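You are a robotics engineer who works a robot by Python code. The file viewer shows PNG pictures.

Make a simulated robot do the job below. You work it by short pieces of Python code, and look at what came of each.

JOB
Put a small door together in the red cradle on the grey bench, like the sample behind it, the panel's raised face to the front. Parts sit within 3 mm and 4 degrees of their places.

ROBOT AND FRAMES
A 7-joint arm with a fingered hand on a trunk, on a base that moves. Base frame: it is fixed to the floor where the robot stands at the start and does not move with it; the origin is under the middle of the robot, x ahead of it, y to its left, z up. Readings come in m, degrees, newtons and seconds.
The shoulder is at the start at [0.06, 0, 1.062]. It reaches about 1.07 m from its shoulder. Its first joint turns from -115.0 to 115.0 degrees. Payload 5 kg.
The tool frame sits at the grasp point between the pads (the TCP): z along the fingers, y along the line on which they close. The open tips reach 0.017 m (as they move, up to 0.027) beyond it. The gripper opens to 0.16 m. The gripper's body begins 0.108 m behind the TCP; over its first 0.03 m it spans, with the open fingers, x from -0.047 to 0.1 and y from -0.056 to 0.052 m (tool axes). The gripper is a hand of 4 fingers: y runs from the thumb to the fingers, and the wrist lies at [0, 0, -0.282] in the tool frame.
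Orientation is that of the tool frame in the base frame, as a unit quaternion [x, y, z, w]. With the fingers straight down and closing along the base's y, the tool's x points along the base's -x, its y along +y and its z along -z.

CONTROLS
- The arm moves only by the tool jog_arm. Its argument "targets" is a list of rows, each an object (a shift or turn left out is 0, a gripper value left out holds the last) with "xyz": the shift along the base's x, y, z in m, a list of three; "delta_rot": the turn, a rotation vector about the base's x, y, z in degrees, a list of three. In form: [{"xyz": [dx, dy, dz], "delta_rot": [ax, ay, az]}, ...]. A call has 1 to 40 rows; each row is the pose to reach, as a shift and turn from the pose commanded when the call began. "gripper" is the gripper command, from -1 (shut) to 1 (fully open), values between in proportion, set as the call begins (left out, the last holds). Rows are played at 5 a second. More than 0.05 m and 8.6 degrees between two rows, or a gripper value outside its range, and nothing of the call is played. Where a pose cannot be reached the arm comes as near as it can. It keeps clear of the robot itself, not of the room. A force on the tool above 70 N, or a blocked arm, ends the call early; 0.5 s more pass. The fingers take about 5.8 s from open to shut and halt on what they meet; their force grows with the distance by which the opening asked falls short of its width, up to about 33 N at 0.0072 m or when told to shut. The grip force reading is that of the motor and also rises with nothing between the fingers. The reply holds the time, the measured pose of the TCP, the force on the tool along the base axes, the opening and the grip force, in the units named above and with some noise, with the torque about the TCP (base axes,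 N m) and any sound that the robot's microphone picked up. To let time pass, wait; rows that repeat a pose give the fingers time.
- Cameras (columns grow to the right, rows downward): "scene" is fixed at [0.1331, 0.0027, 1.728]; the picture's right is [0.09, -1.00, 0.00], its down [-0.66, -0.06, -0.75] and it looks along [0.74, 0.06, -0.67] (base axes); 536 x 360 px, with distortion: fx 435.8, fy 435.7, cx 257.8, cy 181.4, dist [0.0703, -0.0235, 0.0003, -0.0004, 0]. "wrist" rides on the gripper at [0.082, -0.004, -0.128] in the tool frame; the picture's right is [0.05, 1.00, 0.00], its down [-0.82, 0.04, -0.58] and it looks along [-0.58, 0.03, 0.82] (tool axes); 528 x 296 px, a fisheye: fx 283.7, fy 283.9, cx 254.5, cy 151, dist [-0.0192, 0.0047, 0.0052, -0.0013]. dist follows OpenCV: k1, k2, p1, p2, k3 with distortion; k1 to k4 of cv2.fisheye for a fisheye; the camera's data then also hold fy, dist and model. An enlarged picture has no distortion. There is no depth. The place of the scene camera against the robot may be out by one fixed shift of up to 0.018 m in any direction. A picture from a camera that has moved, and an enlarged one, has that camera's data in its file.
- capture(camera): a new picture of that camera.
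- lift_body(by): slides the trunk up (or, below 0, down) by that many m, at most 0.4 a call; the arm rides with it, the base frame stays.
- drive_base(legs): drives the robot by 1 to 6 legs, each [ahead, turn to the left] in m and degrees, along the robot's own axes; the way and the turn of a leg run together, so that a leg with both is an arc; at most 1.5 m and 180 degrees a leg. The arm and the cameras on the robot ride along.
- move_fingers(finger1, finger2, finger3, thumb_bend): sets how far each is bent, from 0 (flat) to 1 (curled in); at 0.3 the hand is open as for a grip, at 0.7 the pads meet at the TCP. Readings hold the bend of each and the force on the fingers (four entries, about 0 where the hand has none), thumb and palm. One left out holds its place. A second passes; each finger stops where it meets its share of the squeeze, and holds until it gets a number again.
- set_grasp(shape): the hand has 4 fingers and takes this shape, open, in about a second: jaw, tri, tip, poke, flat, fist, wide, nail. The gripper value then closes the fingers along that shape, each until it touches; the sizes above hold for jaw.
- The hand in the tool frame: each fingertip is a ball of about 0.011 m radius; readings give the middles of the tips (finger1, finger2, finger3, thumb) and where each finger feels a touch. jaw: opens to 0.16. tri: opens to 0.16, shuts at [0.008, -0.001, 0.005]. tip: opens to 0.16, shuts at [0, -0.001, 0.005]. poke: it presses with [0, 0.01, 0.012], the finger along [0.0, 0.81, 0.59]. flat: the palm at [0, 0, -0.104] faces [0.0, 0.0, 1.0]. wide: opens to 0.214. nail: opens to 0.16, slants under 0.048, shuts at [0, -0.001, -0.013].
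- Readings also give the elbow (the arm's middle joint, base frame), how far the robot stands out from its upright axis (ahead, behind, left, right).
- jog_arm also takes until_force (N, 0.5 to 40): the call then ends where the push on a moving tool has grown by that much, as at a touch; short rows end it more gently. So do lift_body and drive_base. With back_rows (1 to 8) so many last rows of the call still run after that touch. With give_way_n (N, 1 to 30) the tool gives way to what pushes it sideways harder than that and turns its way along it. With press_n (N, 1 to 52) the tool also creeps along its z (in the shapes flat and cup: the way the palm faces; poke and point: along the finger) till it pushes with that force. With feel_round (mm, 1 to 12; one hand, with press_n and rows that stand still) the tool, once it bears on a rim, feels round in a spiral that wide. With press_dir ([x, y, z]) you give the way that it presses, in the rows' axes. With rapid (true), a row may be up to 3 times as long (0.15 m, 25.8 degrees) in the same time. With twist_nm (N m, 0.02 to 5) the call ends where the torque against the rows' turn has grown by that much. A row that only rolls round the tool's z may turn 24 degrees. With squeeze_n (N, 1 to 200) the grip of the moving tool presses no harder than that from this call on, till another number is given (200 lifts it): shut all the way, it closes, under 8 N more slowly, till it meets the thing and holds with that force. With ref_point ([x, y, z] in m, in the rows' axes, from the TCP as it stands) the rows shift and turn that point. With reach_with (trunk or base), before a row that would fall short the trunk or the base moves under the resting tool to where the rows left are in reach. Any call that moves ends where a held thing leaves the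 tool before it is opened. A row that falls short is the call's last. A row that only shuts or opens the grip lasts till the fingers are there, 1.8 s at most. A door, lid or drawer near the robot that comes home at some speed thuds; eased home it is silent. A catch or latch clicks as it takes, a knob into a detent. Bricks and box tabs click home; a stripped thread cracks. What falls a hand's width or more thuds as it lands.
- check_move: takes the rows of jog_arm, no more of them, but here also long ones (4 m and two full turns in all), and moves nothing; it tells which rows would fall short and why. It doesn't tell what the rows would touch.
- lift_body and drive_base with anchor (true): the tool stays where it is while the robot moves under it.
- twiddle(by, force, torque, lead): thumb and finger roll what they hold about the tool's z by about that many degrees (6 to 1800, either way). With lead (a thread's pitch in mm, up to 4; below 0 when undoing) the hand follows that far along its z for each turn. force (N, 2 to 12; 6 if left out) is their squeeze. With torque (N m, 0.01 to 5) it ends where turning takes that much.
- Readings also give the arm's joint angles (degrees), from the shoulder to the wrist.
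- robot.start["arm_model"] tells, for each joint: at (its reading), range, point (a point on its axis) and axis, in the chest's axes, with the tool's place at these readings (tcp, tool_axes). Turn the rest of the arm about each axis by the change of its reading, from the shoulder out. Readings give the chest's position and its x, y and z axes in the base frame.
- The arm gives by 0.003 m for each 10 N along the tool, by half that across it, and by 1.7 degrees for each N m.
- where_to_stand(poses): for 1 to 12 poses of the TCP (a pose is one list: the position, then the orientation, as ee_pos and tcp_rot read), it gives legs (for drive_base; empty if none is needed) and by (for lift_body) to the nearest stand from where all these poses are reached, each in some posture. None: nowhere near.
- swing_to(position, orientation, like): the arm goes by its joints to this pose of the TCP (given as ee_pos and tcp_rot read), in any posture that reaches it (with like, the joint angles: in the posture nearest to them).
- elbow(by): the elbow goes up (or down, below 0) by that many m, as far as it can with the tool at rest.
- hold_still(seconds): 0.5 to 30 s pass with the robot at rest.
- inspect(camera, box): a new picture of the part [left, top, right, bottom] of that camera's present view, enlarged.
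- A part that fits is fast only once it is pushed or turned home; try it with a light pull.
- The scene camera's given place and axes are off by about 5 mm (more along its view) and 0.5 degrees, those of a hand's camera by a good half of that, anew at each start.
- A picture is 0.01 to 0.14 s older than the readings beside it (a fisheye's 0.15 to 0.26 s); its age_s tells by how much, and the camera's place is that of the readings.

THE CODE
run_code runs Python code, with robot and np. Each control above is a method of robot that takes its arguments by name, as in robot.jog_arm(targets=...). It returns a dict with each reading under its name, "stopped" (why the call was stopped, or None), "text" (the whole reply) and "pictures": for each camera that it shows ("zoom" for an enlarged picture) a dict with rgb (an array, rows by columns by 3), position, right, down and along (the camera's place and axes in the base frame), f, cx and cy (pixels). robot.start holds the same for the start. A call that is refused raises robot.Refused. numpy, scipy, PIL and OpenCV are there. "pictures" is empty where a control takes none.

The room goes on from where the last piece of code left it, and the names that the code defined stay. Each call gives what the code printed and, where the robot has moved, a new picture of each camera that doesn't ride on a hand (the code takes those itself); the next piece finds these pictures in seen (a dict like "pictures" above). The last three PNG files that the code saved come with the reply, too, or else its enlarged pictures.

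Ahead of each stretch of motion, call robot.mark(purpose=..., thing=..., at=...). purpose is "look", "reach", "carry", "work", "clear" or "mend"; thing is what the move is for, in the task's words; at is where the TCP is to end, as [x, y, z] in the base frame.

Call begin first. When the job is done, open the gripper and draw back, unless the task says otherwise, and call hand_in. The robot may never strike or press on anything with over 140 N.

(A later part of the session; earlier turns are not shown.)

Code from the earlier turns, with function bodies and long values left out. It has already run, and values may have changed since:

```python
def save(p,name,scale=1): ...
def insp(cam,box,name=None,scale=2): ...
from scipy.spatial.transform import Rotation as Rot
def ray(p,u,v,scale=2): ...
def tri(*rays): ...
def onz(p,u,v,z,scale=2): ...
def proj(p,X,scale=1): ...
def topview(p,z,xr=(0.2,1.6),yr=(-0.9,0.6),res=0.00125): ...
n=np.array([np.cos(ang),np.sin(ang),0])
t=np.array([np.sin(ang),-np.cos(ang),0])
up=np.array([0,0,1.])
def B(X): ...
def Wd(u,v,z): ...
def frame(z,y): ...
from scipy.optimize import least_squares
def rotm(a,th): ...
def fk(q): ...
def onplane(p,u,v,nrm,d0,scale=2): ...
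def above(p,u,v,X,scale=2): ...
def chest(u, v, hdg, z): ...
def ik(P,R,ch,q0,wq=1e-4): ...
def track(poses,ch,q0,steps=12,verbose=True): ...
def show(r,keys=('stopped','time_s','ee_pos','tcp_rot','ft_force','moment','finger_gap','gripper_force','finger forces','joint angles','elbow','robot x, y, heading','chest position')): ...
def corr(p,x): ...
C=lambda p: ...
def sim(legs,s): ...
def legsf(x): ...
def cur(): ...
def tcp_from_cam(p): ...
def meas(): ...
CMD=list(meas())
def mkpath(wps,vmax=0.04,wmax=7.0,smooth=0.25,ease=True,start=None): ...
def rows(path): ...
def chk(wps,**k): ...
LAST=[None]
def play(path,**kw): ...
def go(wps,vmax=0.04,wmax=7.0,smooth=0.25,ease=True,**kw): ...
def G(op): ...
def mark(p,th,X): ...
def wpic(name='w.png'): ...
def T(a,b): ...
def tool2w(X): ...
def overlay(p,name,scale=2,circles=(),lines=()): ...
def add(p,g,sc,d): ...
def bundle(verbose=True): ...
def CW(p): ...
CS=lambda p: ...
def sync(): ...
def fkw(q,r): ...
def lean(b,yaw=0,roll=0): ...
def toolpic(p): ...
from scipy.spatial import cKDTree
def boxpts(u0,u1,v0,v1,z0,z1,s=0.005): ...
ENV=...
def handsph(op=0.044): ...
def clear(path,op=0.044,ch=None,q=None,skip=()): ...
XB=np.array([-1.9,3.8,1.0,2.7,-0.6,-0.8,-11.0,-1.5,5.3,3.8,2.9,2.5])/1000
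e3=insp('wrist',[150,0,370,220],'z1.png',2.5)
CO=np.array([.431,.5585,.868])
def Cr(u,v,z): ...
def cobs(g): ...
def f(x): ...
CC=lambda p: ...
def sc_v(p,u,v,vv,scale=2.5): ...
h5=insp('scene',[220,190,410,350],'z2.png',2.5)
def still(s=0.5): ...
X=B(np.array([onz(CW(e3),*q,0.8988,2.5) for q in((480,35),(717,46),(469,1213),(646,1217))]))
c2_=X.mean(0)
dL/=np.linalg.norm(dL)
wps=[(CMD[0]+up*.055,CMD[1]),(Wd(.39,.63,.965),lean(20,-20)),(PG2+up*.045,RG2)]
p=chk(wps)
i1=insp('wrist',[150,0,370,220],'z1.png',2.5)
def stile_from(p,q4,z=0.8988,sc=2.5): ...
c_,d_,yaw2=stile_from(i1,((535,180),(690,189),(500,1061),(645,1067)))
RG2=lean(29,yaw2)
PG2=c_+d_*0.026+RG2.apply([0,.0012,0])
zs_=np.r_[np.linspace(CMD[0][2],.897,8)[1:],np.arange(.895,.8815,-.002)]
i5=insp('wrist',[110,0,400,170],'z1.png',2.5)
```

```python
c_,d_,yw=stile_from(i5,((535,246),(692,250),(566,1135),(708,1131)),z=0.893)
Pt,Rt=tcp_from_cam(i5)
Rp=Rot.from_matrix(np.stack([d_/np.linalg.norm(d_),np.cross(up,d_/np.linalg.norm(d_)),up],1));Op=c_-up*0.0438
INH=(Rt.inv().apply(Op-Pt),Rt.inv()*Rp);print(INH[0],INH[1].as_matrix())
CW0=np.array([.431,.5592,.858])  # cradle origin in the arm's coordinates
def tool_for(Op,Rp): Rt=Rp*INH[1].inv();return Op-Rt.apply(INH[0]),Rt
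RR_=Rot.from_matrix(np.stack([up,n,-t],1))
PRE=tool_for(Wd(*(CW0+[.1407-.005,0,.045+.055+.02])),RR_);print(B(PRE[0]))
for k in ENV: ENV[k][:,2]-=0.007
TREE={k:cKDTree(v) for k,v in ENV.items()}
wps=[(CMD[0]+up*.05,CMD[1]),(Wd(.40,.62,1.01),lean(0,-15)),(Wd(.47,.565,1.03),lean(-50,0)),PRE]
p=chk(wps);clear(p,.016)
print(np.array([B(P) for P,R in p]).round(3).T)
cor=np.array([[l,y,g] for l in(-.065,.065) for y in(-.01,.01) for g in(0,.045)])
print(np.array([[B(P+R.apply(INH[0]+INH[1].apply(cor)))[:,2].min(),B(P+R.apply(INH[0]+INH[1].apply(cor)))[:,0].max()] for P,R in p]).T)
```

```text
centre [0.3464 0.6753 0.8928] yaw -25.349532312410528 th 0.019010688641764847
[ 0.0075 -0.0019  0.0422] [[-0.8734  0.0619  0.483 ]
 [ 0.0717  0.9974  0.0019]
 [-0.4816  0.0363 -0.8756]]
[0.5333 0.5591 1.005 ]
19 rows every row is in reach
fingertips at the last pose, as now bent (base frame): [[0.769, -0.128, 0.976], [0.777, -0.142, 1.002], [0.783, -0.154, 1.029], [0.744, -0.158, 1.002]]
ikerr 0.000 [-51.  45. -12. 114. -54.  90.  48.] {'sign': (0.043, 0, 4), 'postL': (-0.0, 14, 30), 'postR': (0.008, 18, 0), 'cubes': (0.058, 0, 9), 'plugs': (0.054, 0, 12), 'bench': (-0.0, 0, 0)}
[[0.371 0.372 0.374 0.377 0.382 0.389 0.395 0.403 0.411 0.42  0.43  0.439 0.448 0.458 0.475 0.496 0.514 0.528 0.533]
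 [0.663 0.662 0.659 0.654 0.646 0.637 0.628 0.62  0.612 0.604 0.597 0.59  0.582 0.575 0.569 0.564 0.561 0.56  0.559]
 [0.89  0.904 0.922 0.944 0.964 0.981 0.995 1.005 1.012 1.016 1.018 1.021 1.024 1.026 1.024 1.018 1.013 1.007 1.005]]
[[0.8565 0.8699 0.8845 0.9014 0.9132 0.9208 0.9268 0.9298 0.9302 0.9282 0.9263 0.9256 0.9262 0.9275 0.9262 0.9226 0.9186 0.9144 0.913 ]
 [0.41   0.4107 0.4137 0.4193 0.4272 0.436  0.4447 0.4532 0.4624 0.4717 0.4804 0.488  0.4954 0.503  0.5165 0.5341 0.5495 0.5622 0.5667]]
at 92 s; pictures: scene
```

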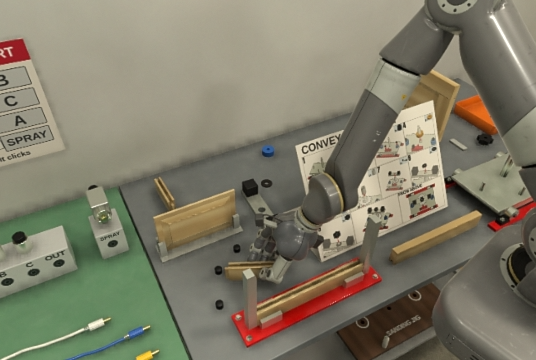

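```python
wps=[(CMD[0]+up*.05,CMD[1]),(Wd(.43,.61,1.0),lean(8,-18)),(Wd(.51,.565,1.04),lean(-38,-3)),PRE]
p=chk(wps);clear(p,.016);clear([(PRE[0]-up*.022+t*.005,PRE[1])],.016)
print(np.array([[B(P+R.apply(INH[0]+INH[1].apply(cor)))[:,2].min(),B(P+R.apply(INH[0]+INH[1].apply(cor)))[:,0].max()] for P,R in p]).T)
H=handsph(.016);m=min((TREE['postL'].query(B(P+R.apply(H[:,:3])))[0]-H[:,3]).min() for P,R in p)
if m>0.02:
    mark('carry','right stile of the door',PRE[0]-up*.02+t*.005)
    r=play(p);still()
    j1=insp('wrist',[110,0,400,170],'z1.png',2.5)
    j2=insp('scene',[220,190,410,350],'z2.png',2.5)
    j3=insp('scene',[320,210,410,290],'z3.png',2.5)
```

```text
19 rows every row is in reach
fingertips at the last pose, as now bent (base frame): [[0.769, -0.128, 0.976], [0.777, -0.142, 1.002], [0.783, -0.154, 1.029], [0.744, -0.158, 1.002]]
ikerr 0.000 [-46.  44.  -7. 114. -57.  92.  50.] {'sign': (0.043, 0, 4), 'postL': (0.039, 18, 26), 'postR': (0.008, 18, 0), 'cubes': (0.058, 0, 9), 'plugs': (0.054, 0, 12), 'bench': (-0.0, 0, 0)}
ikerr 0.000 [-50.  47. -12. 114. -53.  87.  50.] {'postL': (0.019, 0, 26), 'postR': (0.003, 0, 0)}
[[0.8565 0.8694 0.8857 0.9044 0.9181 0.9259 0.9306 0.9324 0.9319 0.9319 0.933  0.9351 0.9356 0.9332 0.9282 0.9212 0.9164 0.9139 0.913 ]
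 [0.41   0.4112 0.4178 0.4297 0.4459 0.4646 0.4814 0.4953 0.508  0.5197 0.5307 0.5404 0.5491 0.5559 0.5607 0.5637 0.5655 0.5664 0.5667]]
{'stopped': None, 'time_s': 95.9, 'finger_gap': 0.0139, 'gripper_force': 32.5, 'bend': [0.68, 0.67, 0.67, 0.66], 'finger forces': [11.2, 10.0, 10.6, 0.1, 32.0, 0.0], 'fingertips': [[0.0305, 0.0153, 0.0059], [0.0001, 0.0156, 0.0078], [-0.0308, 0.0179, 0.0062], [0.0003, -0.0204, 0.0037]], 'touch': [[0.0309, 0.0069, 0.0064], [-0.0009, 0.0082, 0.0058], [-0.0317, 0.0102, 0.0049], [0.0003, -0.0111, 0.0038]], 'joint angles': [-49.1, 44.6, -10.5, 113.9, -54.8, 90.2, 49.0], "joints allow a turn about the tool's z of": [200.0, -230.0]}
F [ 0.1 -0.3 -0.6] M [-0.02 -0.01 -0.01] elbow [0.415 0.411 1.489] chest [0.691 0.209 1.239]
TCP [0.5341 0.5598 1.0037] err mm [ 0.8  0.7 -1.3] deg [ 0.28  0.29 -0.16]
t 96.4 Fmean [ 0.09  0.16 -0.71] M [ 0.037 -0.035  0.   ] gap 0.0139 [11.3, 10.0, 10.6, 0.1, 31.9, 0.0] TCP [0.5342 0.56   1.0036]
at 96 s; pictures: scene, z1.png, z2.png, z3.png
```

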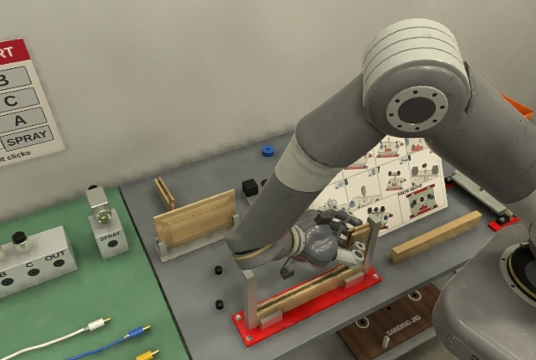

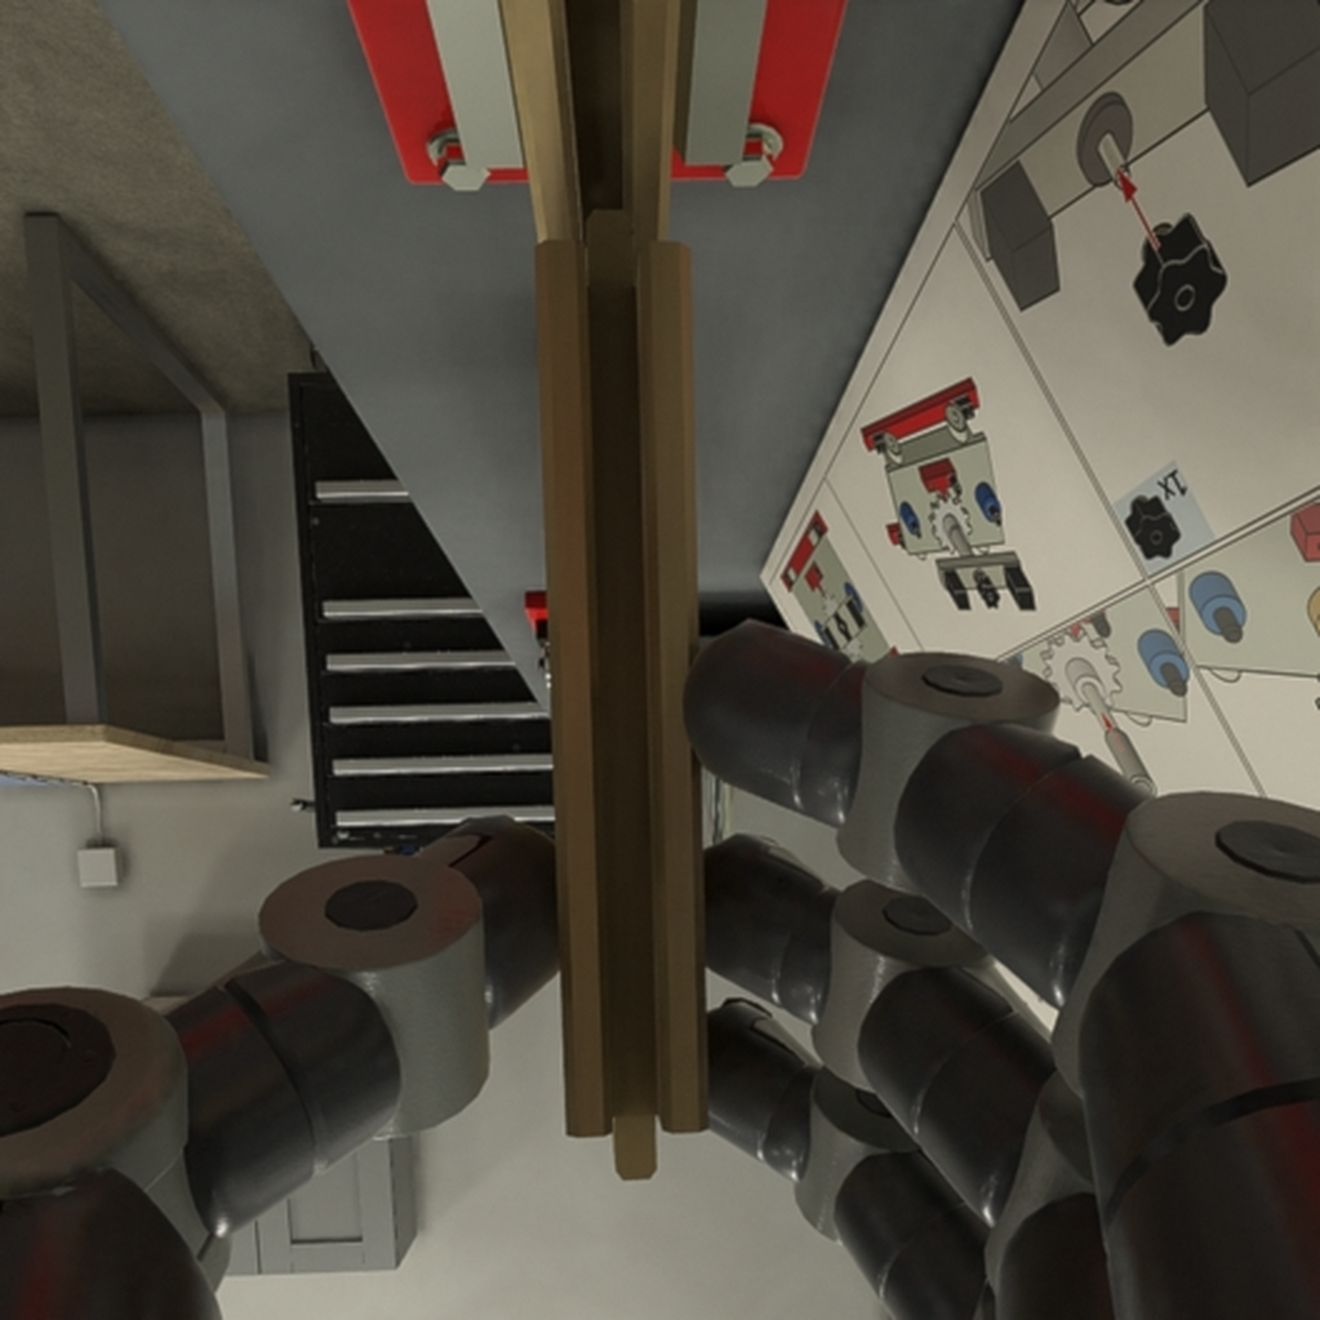

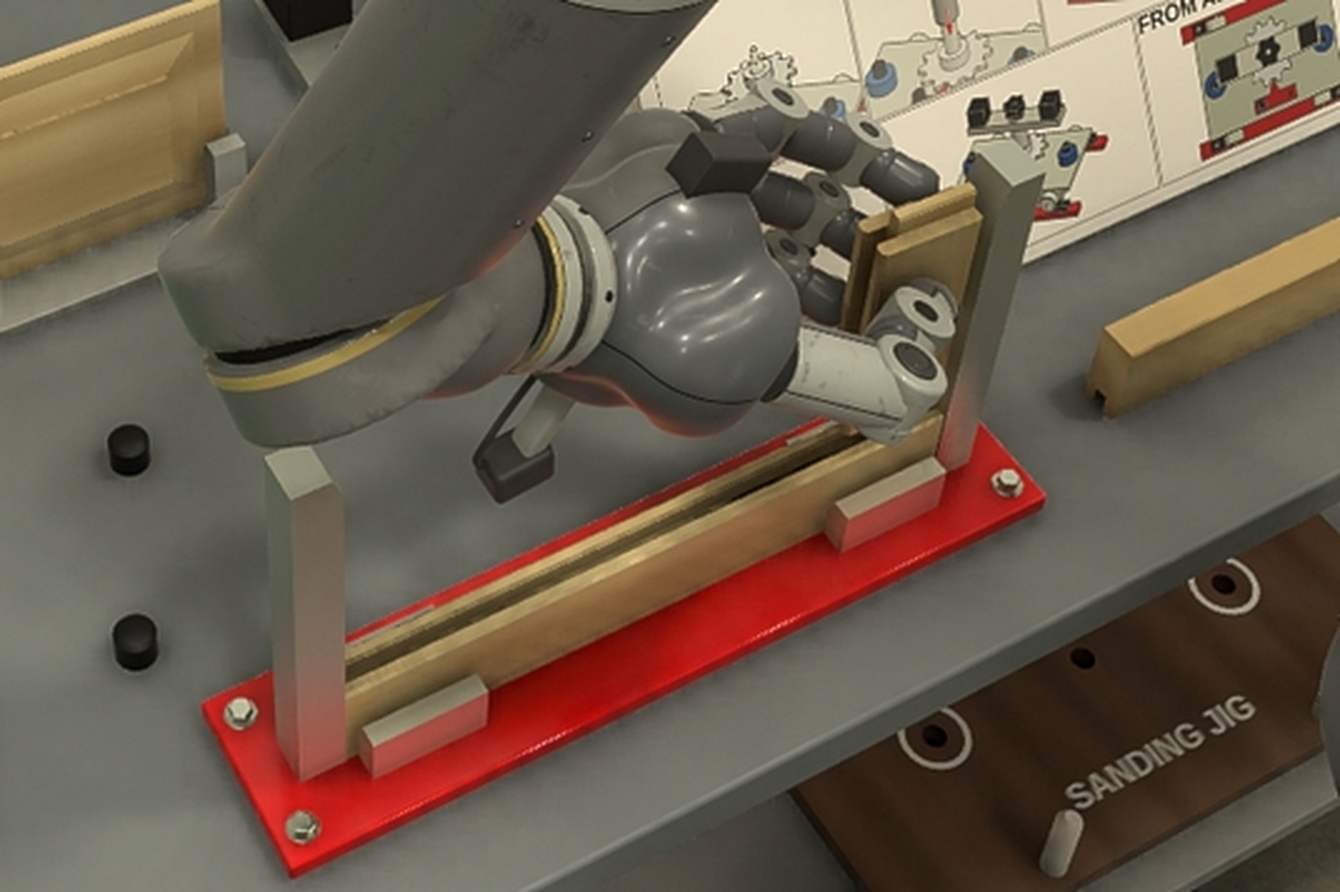

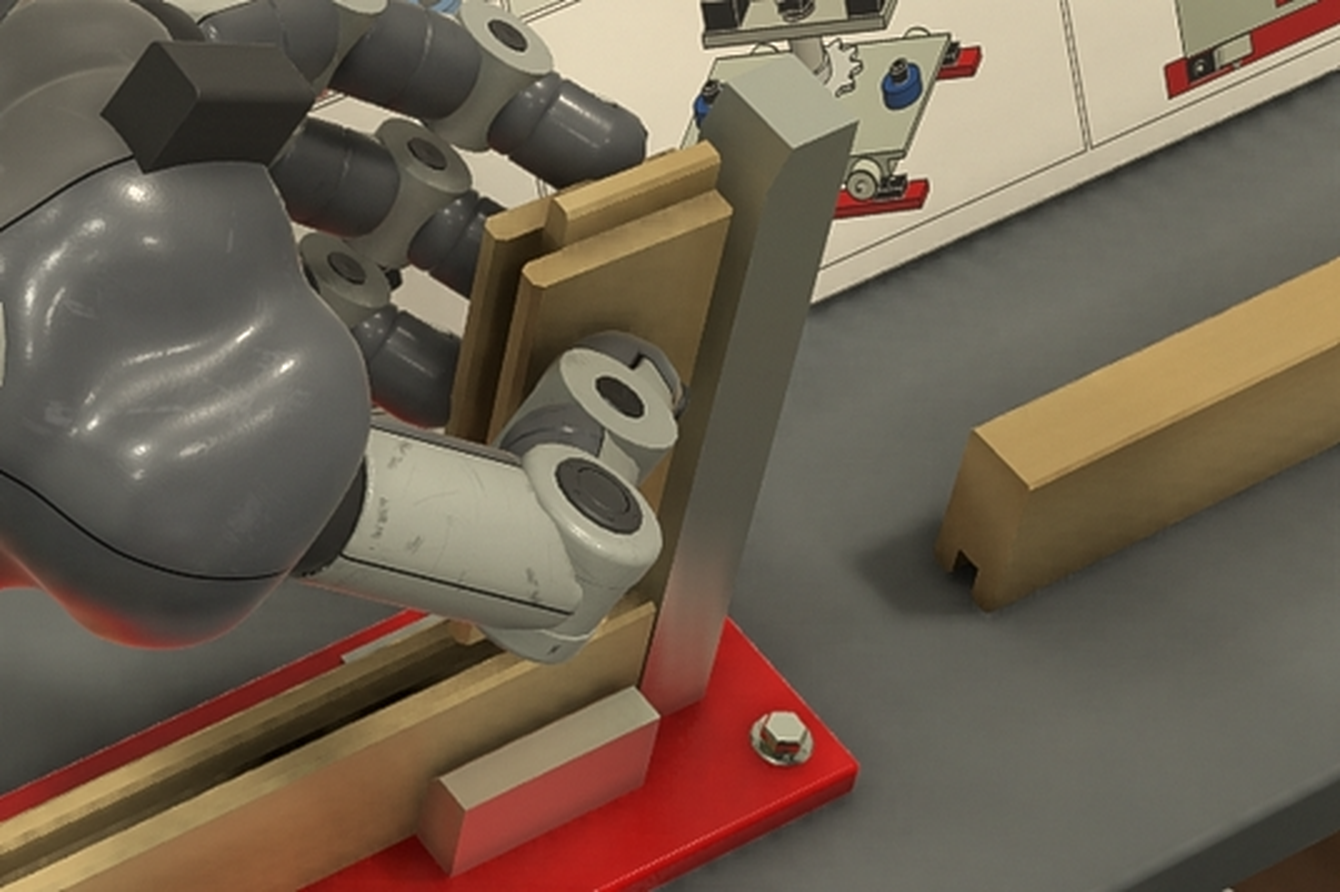

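```python
def saveg(p,name,scale=2.5,g=0.6):
    q={'rgb':255*(np.asarray(p['rgb'])/255.)**g};save(q,name,scale)
j4=insp('wrist',[165,0,345,5]);saveg(j4,'z1.png')
j5=insp('wrist',[205,150,285,220]);saveg(j5,'z2.png',2)
```

```text
at 96 s; pictures: z1.png, z2.png
```

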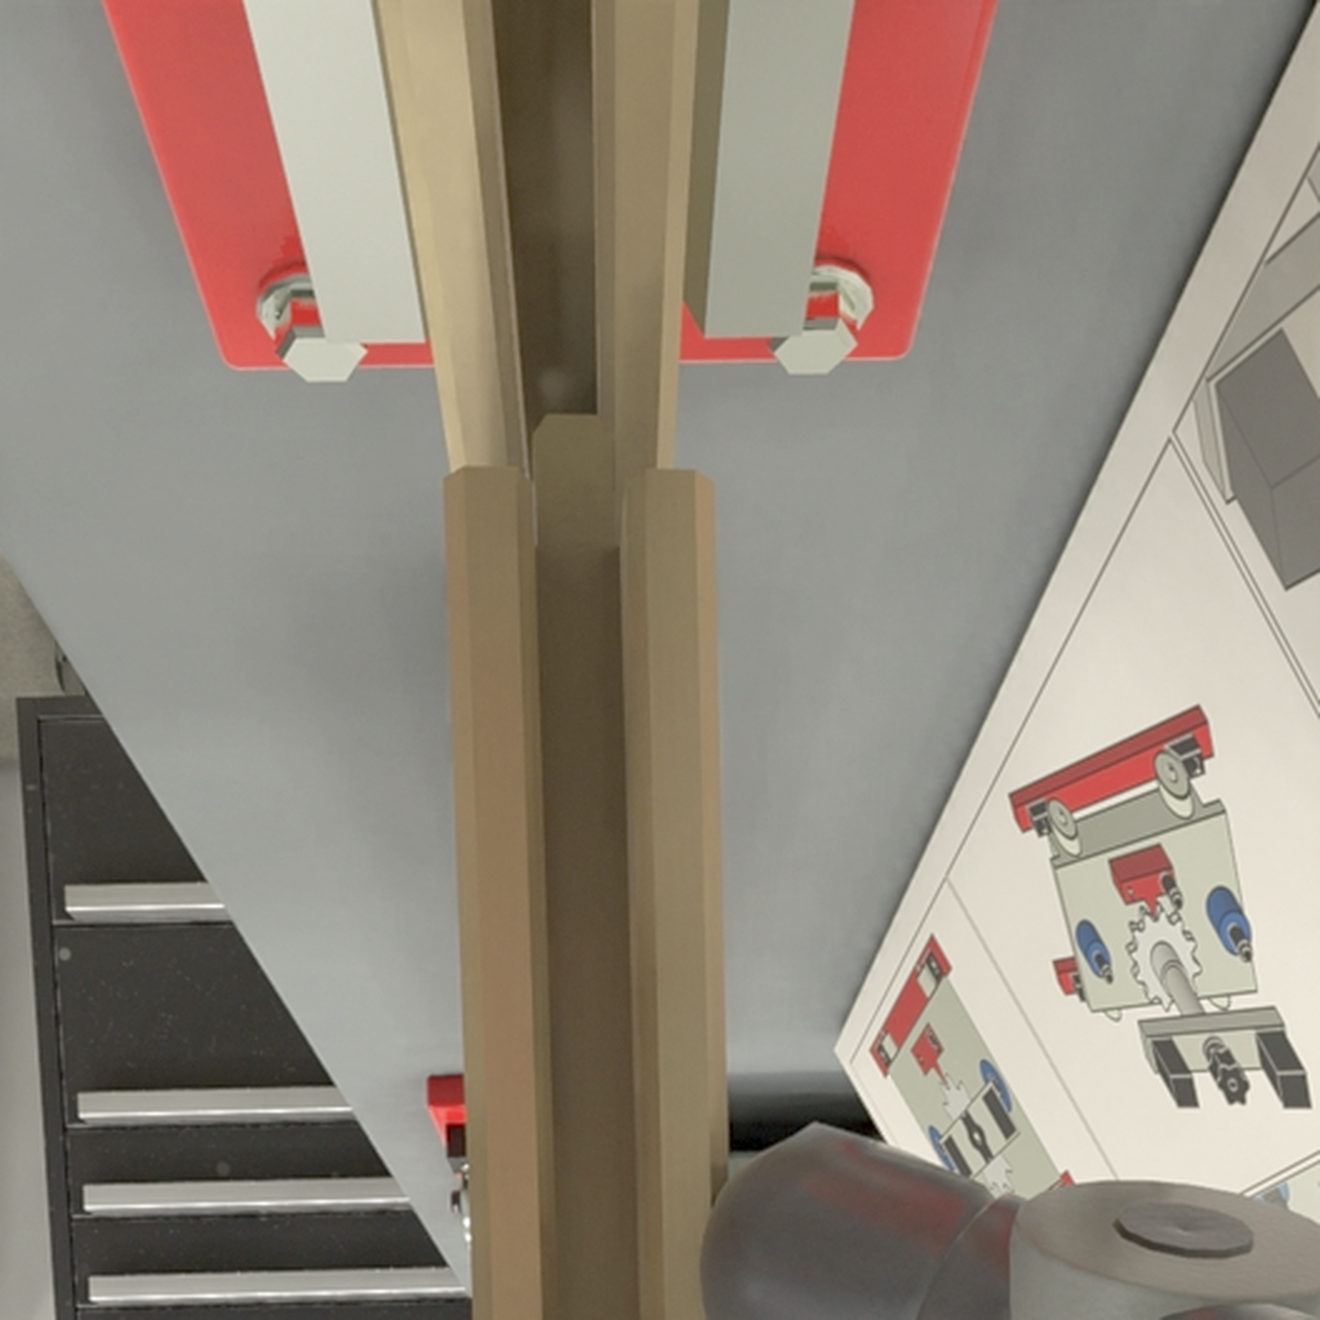

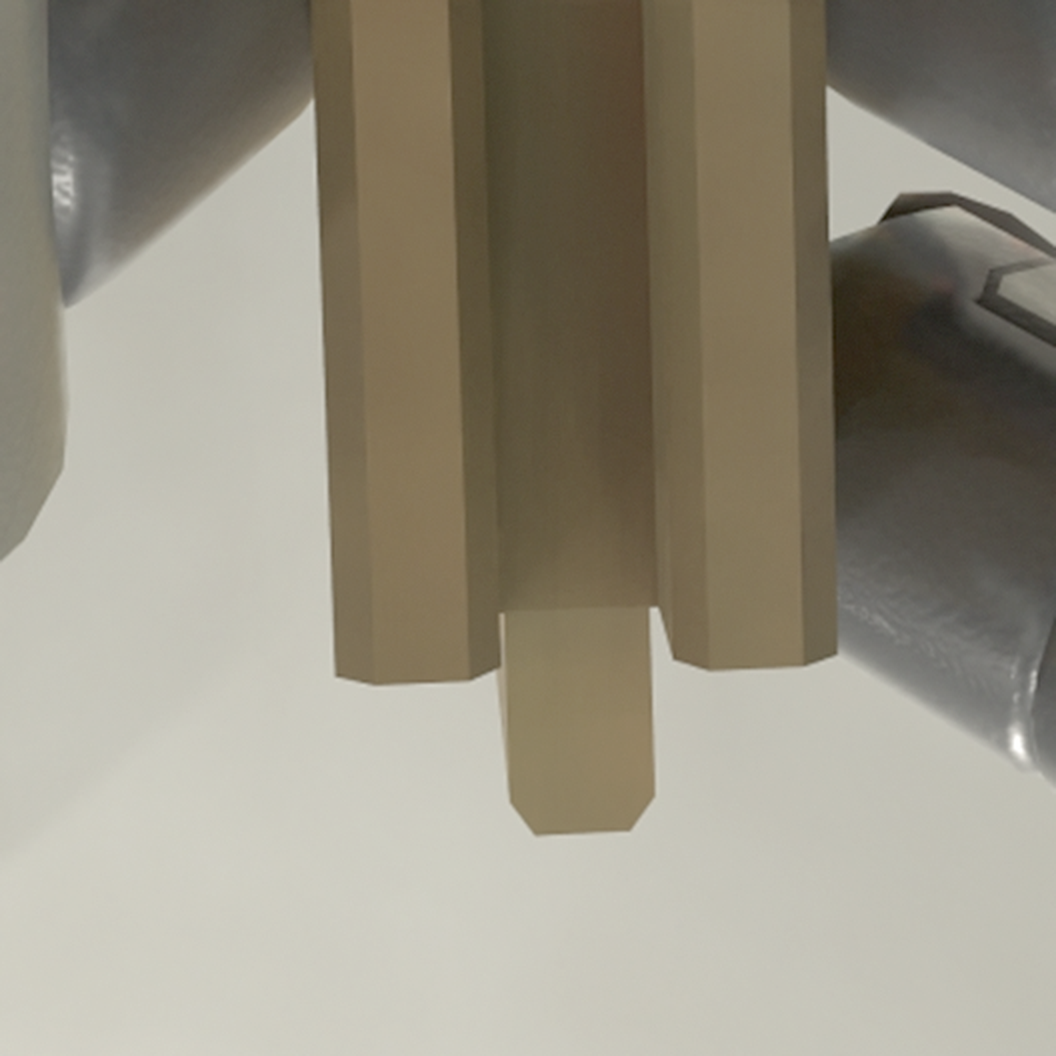

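```python
BM=np.stack([t,n,up],0)
def fitpart(obs,O0,Rn,pri=(0.01,0.05),extra=1):
    # all in cradle coordinates; obs: (pic,u,v,scale,body,point,dir)
    rays=[]
    for p,u,v,sc,bd,X,D in obs:
        s_=p['position'][2]>1.7
        o,d=ray(CC(p) if s_ else CW(p),u,v,sc);rays.append((s_,B(o)-(CO if s_ else CW0),B(d)))
    def f(x):
        r=[];Rw=Rot.from_rotvec(x[9:12]);Rp=Rot.from_rotvec(x[3:6]).as_matrix()@Rn
        for (s_,o,d),(p,u,v,sc,bd,X,D) in zip(rays,obs):
            if not s_: o=o+x[6:9];d=Rw.apply(d)
            X=np.array(X,float)
            if bd=='p': X=O0+x[:3]+Rp@X;D=None if D is None else Rp@np.array(D,float)
            if bd=='A': X=X+[0,x[12],0]
            sg=0.0004 if s_ else 0.0002
            if D is None: r+=list(np.cross(X-o,d)/sg)
            else: c=np.cross(d,D);r+=[(X-o)@c/np.linalg.norm(c)/sg,0,0]
        return np.r_[r,x[:3]/pri[0],x[3:6]/pri[1],x[6:9]/.002,x[9:12]/.004,x[12]/.0005]
    s=least_squares(f,np.zeros(13),loss='soft_l1');sd=np.sqrt(np.diag(np.linalg.inv(s.jac.T@s.jac)));x=s.x
    print('part off mm',(x[:3]*1e3).round(2),'+-',(sd[:3]*1e3).round(2),'deg',np.degrees(x[3:6]).round(2),'+-',np.degrees(sd[3:6]).round(2))
    print('cam mm',(x[6:9]*1e3).round(1),'deg',np.degrees(x[9:12]).round(2),'rail v',round(x[12]*1e3,2),'res',np.linalg.norm(s.fun[:3*len(obs)].reshape(-1,3),axis=1).round(1))
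    return x
U_=(1,0,0);V_=(0,1,0);Z_=(0,0,1)
gl=.0437
obs=[(j4,326,342,2.5,'c',(.1347,-.0219,.0237),None),(j4,803,335,2.5,'c',(.1347,.0219,.0237),None),(j4,243,0,2.5,'c',(0,-.0219,.0237),U_),(j4,854,0,2.5,'c',(0,.0219,.0237),U_),
(j4,102,0,2.5,'c',(0,-.04,-.001),U_),(j4,220,350,2.5,'c',(0,-.04,-.001),U_),(j4,999,0,2.5,'c',(0,.04,-.001),U_),(j4,913,345,2.5,'c',(0,.04,-.001),U_),
(j4,378,0,2.5,'A',(0,-.0095,gl),U_),(j4,699,0,2.5,'A',(0,.0095,gl),U_),(j4,450,465,2.5,'A',(0,-.0095,gl),U_),(j4,675,465,2.5,'A',(0,.0095,gl),U_),
(j4,444,479,2.5,'p',(-.055,-.0095,gl),None),(j4,714,483,2.5,'p',(-.055,.0095,gl),None),(j4,573,415,2.5,'p',(-.0645,0,.035),None),
(j5,336,676,2,'p',(.055,-.0095,gl),None),(j5,838,655,2,'p',(.055,.0095,gl),None),(j5,583,833,2,'p',(.0645,0,.035),None),
(j3,732,208,2.5,'p',(.055,-.0095,.001),None),(j3,541,288,2.5,'p',(.055,-.0095,gl),None),(j3,487,219,2.5,'p',(.055,.0085,.045),None)]
RnR=np.array([[0,0,1.],[0,1,0],[-1,0,0]]).T;OR=np.array([.1402,0,.1])
x=fitpart(obs,OR,RnR)
```

```text
part off mm [-6.91 -0.97 15.79] +- [0.57 0.46 0.38] deg [ 0.17 -0.26 -2.45] +- [0.15 0.41 0.64]
cam mm [-3.1 -0.1 -2.9] deg [ 0.02 -0.03 -0.05] rail v -0.4 res [1.3 1.4 1.  0.9 1.5 1.6 1.2 1.1 0.1 0.1 0.3 0.3 0.4 0.1 0.3 0.4 0.4 0.7 0.6 2.9 1.4]
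at 96 s; pictures: none, as the robot has not moved
```

```python
def about(P,R,pt,rv_deg,shift=(0,0,0)):
    Q=Rot.from_rotvec(np.radians(Wd(*rv_deg)));return pt+Q.apply(P-pt)+Wd(*shift),Q*R
pt=CMD[0]+CMD[1].apply(INH[0]+INH[1].apply([-.06,0,.0175]))
P1,R1=about(*CMD,pt,(-.15,.2,2.2),(.0052,-.00035,-.003))
path=mkpath([(P1,R1)],vmax=.003,wmax=1,ease=False)+[(P1-up*d,R1) for d in np.arange(.0015,.0185,.0015)]
mark('work','right stile of the door',P1-up*.013)
r=play(path,until_force=10);still();print(B(path[-1][0]))
k1=insp('wrist',[165,0,345,5]);saveg(k1,'z1.png')
k2=insp('scene',[320,210,410,290],'z2.png',2.5)
k3=insp('scene',[210,220,300,300],'z3.png',2)
```

```text
{'stopped': "stopped in row 15: the force on the tool changed by as much as was asked; the commanded pose now lies on the row's line, as far along as the tool got", 'time_s': 99.9, 'finger_gap': 0.0142, 'gripper_force': 32.9, 'bend': [0.68, 0.67, 0.67, 0.66], 'finger forces': [11.9, 10.6, 10.6, 0.0, 33.0, 0.1], 'fingertips': [[0.0299, 0.0144, 0.0058], [0.0003, 0.0166, 0.0058], [-0.0308, 0.0179, 0.0062], [0.0001, -0.02, 0.0034]], 'touch': [[0.0293, 0.0069, 0.0057], [0.0005, 0.0084, 0.0064], [-0.0311, 0.0085, 0.0053], [0.0003, -0.0114, 0.004]], 'joint angles': [-49.2, 45.9, -10.0, 115.1, -54.8, 86.7, 51.0], "joints allow a turn about the tool's z of": [200.0, -230.0], 'stopped in row 15': "the force on the tool changed by as much as was asked; the commanded pose now lies on the row's line, as far along as the tool got"}
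F [-0.7 -0.2  3. ] M [-0.02  0.02 -0.03] elbow [0.406 0.413 1.481] chest [0.691 0.209 1.239]
TCP [0.5371 0.5586 0.988 ] err mm [-1.7  0.3  4. ] deg [-0.11  0.4  -0.3 ]
t 100.5 Fmean [-0.31 -0.02  2.34] M [-0.022  0.002  0.   ] gap 0.0142 [11.9, 10.6, 10.5, 0.0, 33.1, 0.0] TCP [0.5371 0.5586 0.988 ]
[0.5388 0.5584 0.9841]
at 100 s; pictures: scene, z1.png, z2.png, z3.png
```

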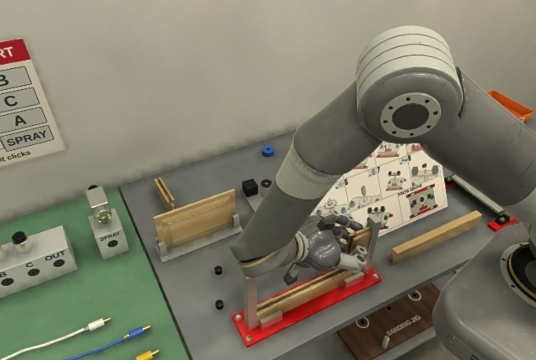

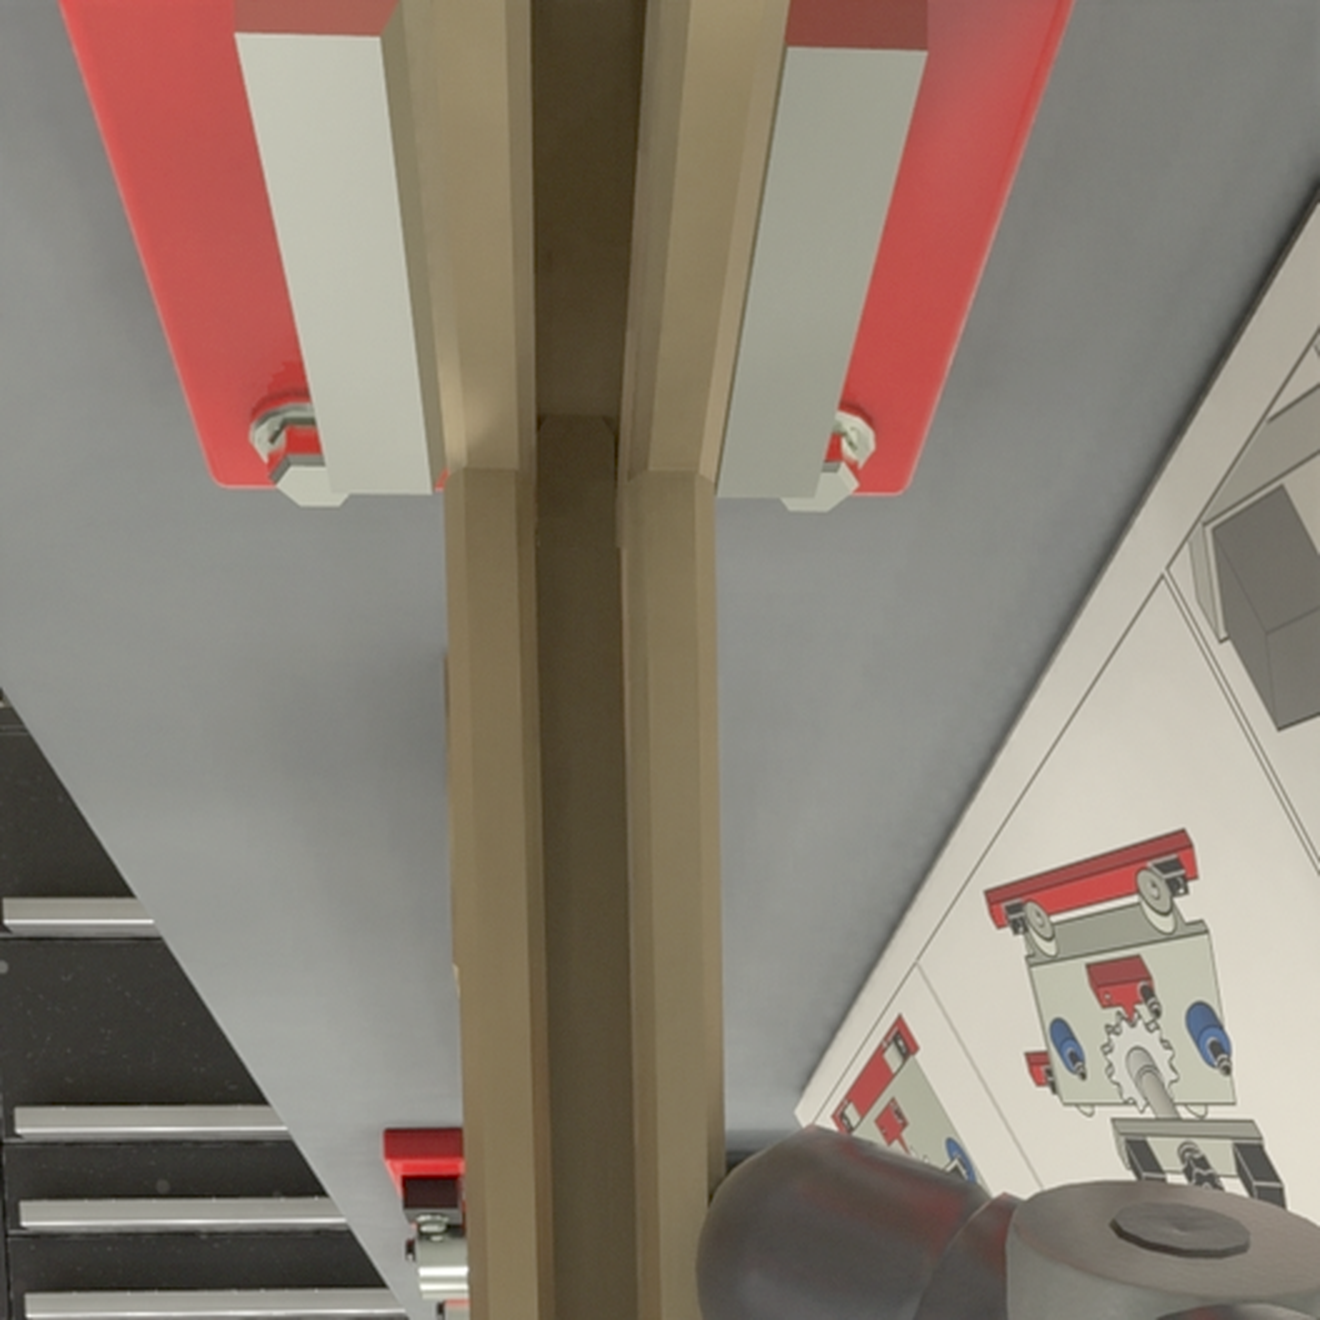

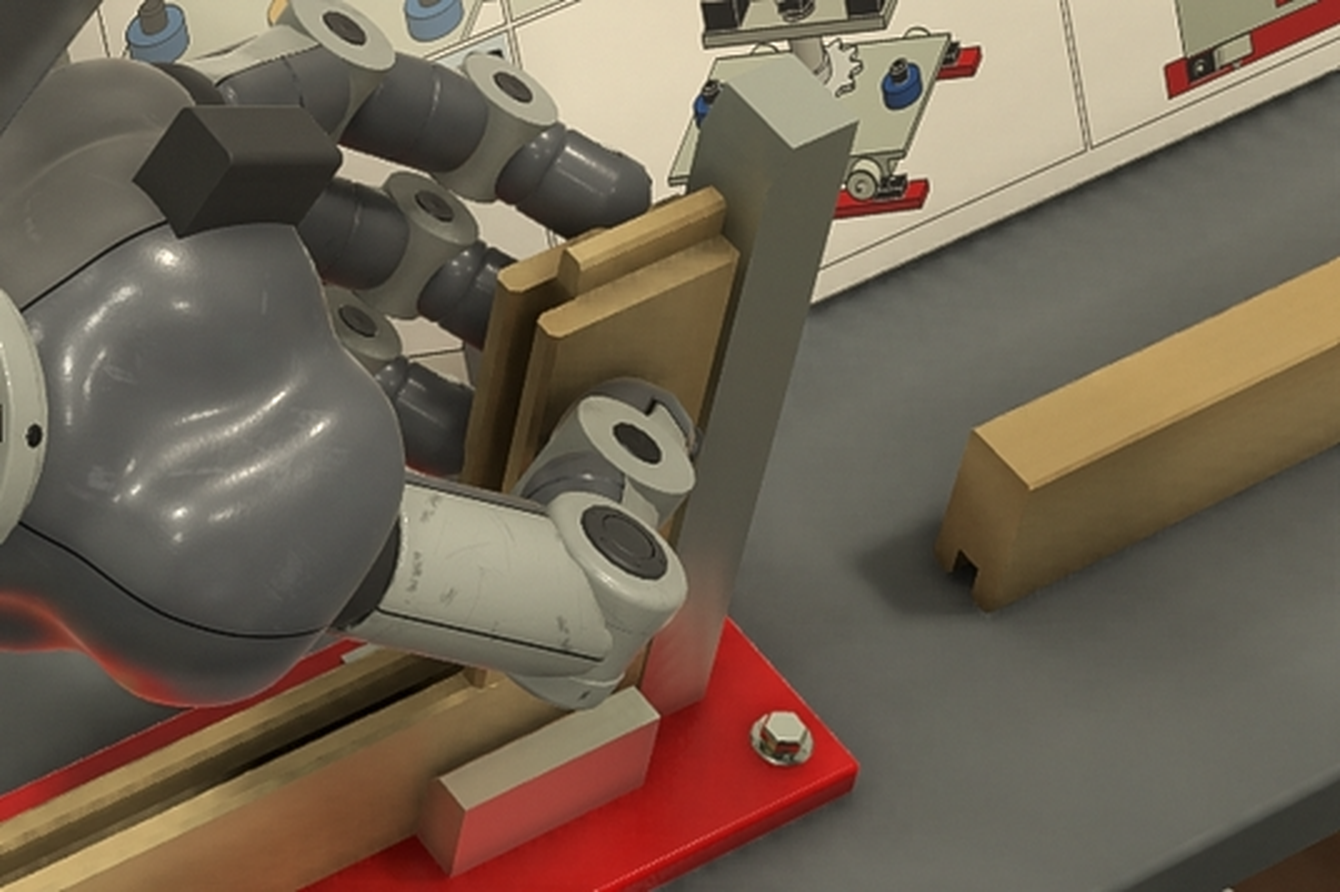

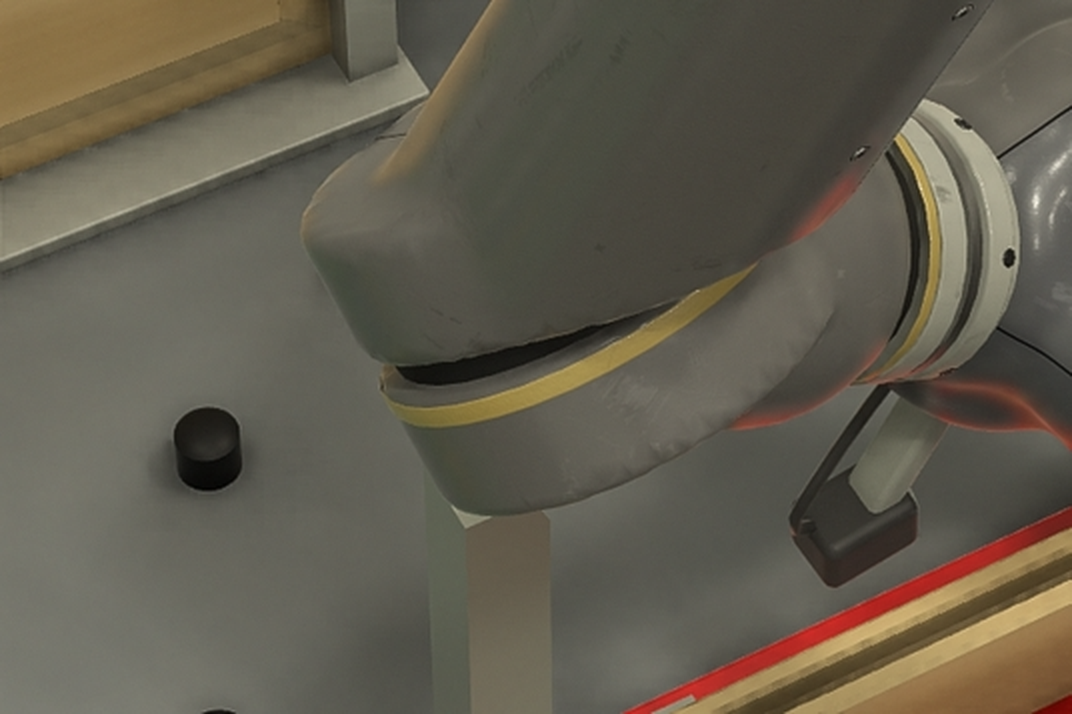

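```python
print(sc_v(k2,739,254,-.0097),sc_v(k2,555,338,-.0097))
sync()
r=play([(CMD[0]+t*d+up*.0002,CMD[1]) for d in np.arange(.001,.0045,.001)],until_force=6);still()
k4=insp('scene',[320,210,410,290],'z2.png',2.5)
k5=insp('wrist',[165,0,345,5]);saveg(k5,'z1.png')
```

```text
[ 0.1375 -0.0097  0.1541] [ 0.0938 -0.0097  0.1532]
{'stopped': None, 'time_s': 101.5, 'finger_gap': 0.0143, 'gripper_force': 33.5, 'bend': [0.68, 0.67, 0.67, 0.66], 'finger forces': [13.0, 10.4, 10.3, 0.0, 33.9, 0.1], 'fingertips': [[0.0299, 0.0144, 0.0058], [0.0003, 0.0166, 0.0058], [-0.0308, 0.0179, 0.0062], [0.0001, -0.02, 0.0034]], 'touch': [[0.0299, 0.0072, 0.0061], [-0.001, 0.0073, 0.0062], [-0.0309, 0.0088, 0.0047], [0.0001, -0.0113, 0.0036]], 'joint angles': [-49.0, 45.7, -10.1, 115.6, -54.9, 86.2, 51.2], "joints allow a turn about the tool's z of": [200.0, -230.0]}
F [-3.8  0.   0.9] M [ 0.01 -0.03 -0.02] elbow [0.408 0.411 1.481] chest [0.691 0.209 1.239]
TCP [0.5403 0.5593 0.9878] err mm [-0.8  0.7 -0.4] deg [-0.03  0.04 -0.01]
t 102.0 Fmean [-3.26 -0.1   0.25] M [ 0.011  0.017 -0.01 ] gap 0.0143 [13.0, 10.4, 10.4, 0.1, 34.1, 0.0] TCP [0.5403 0.5593 0.9879]
at 102 s; pictures: scene, z2.png, z1.png
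```

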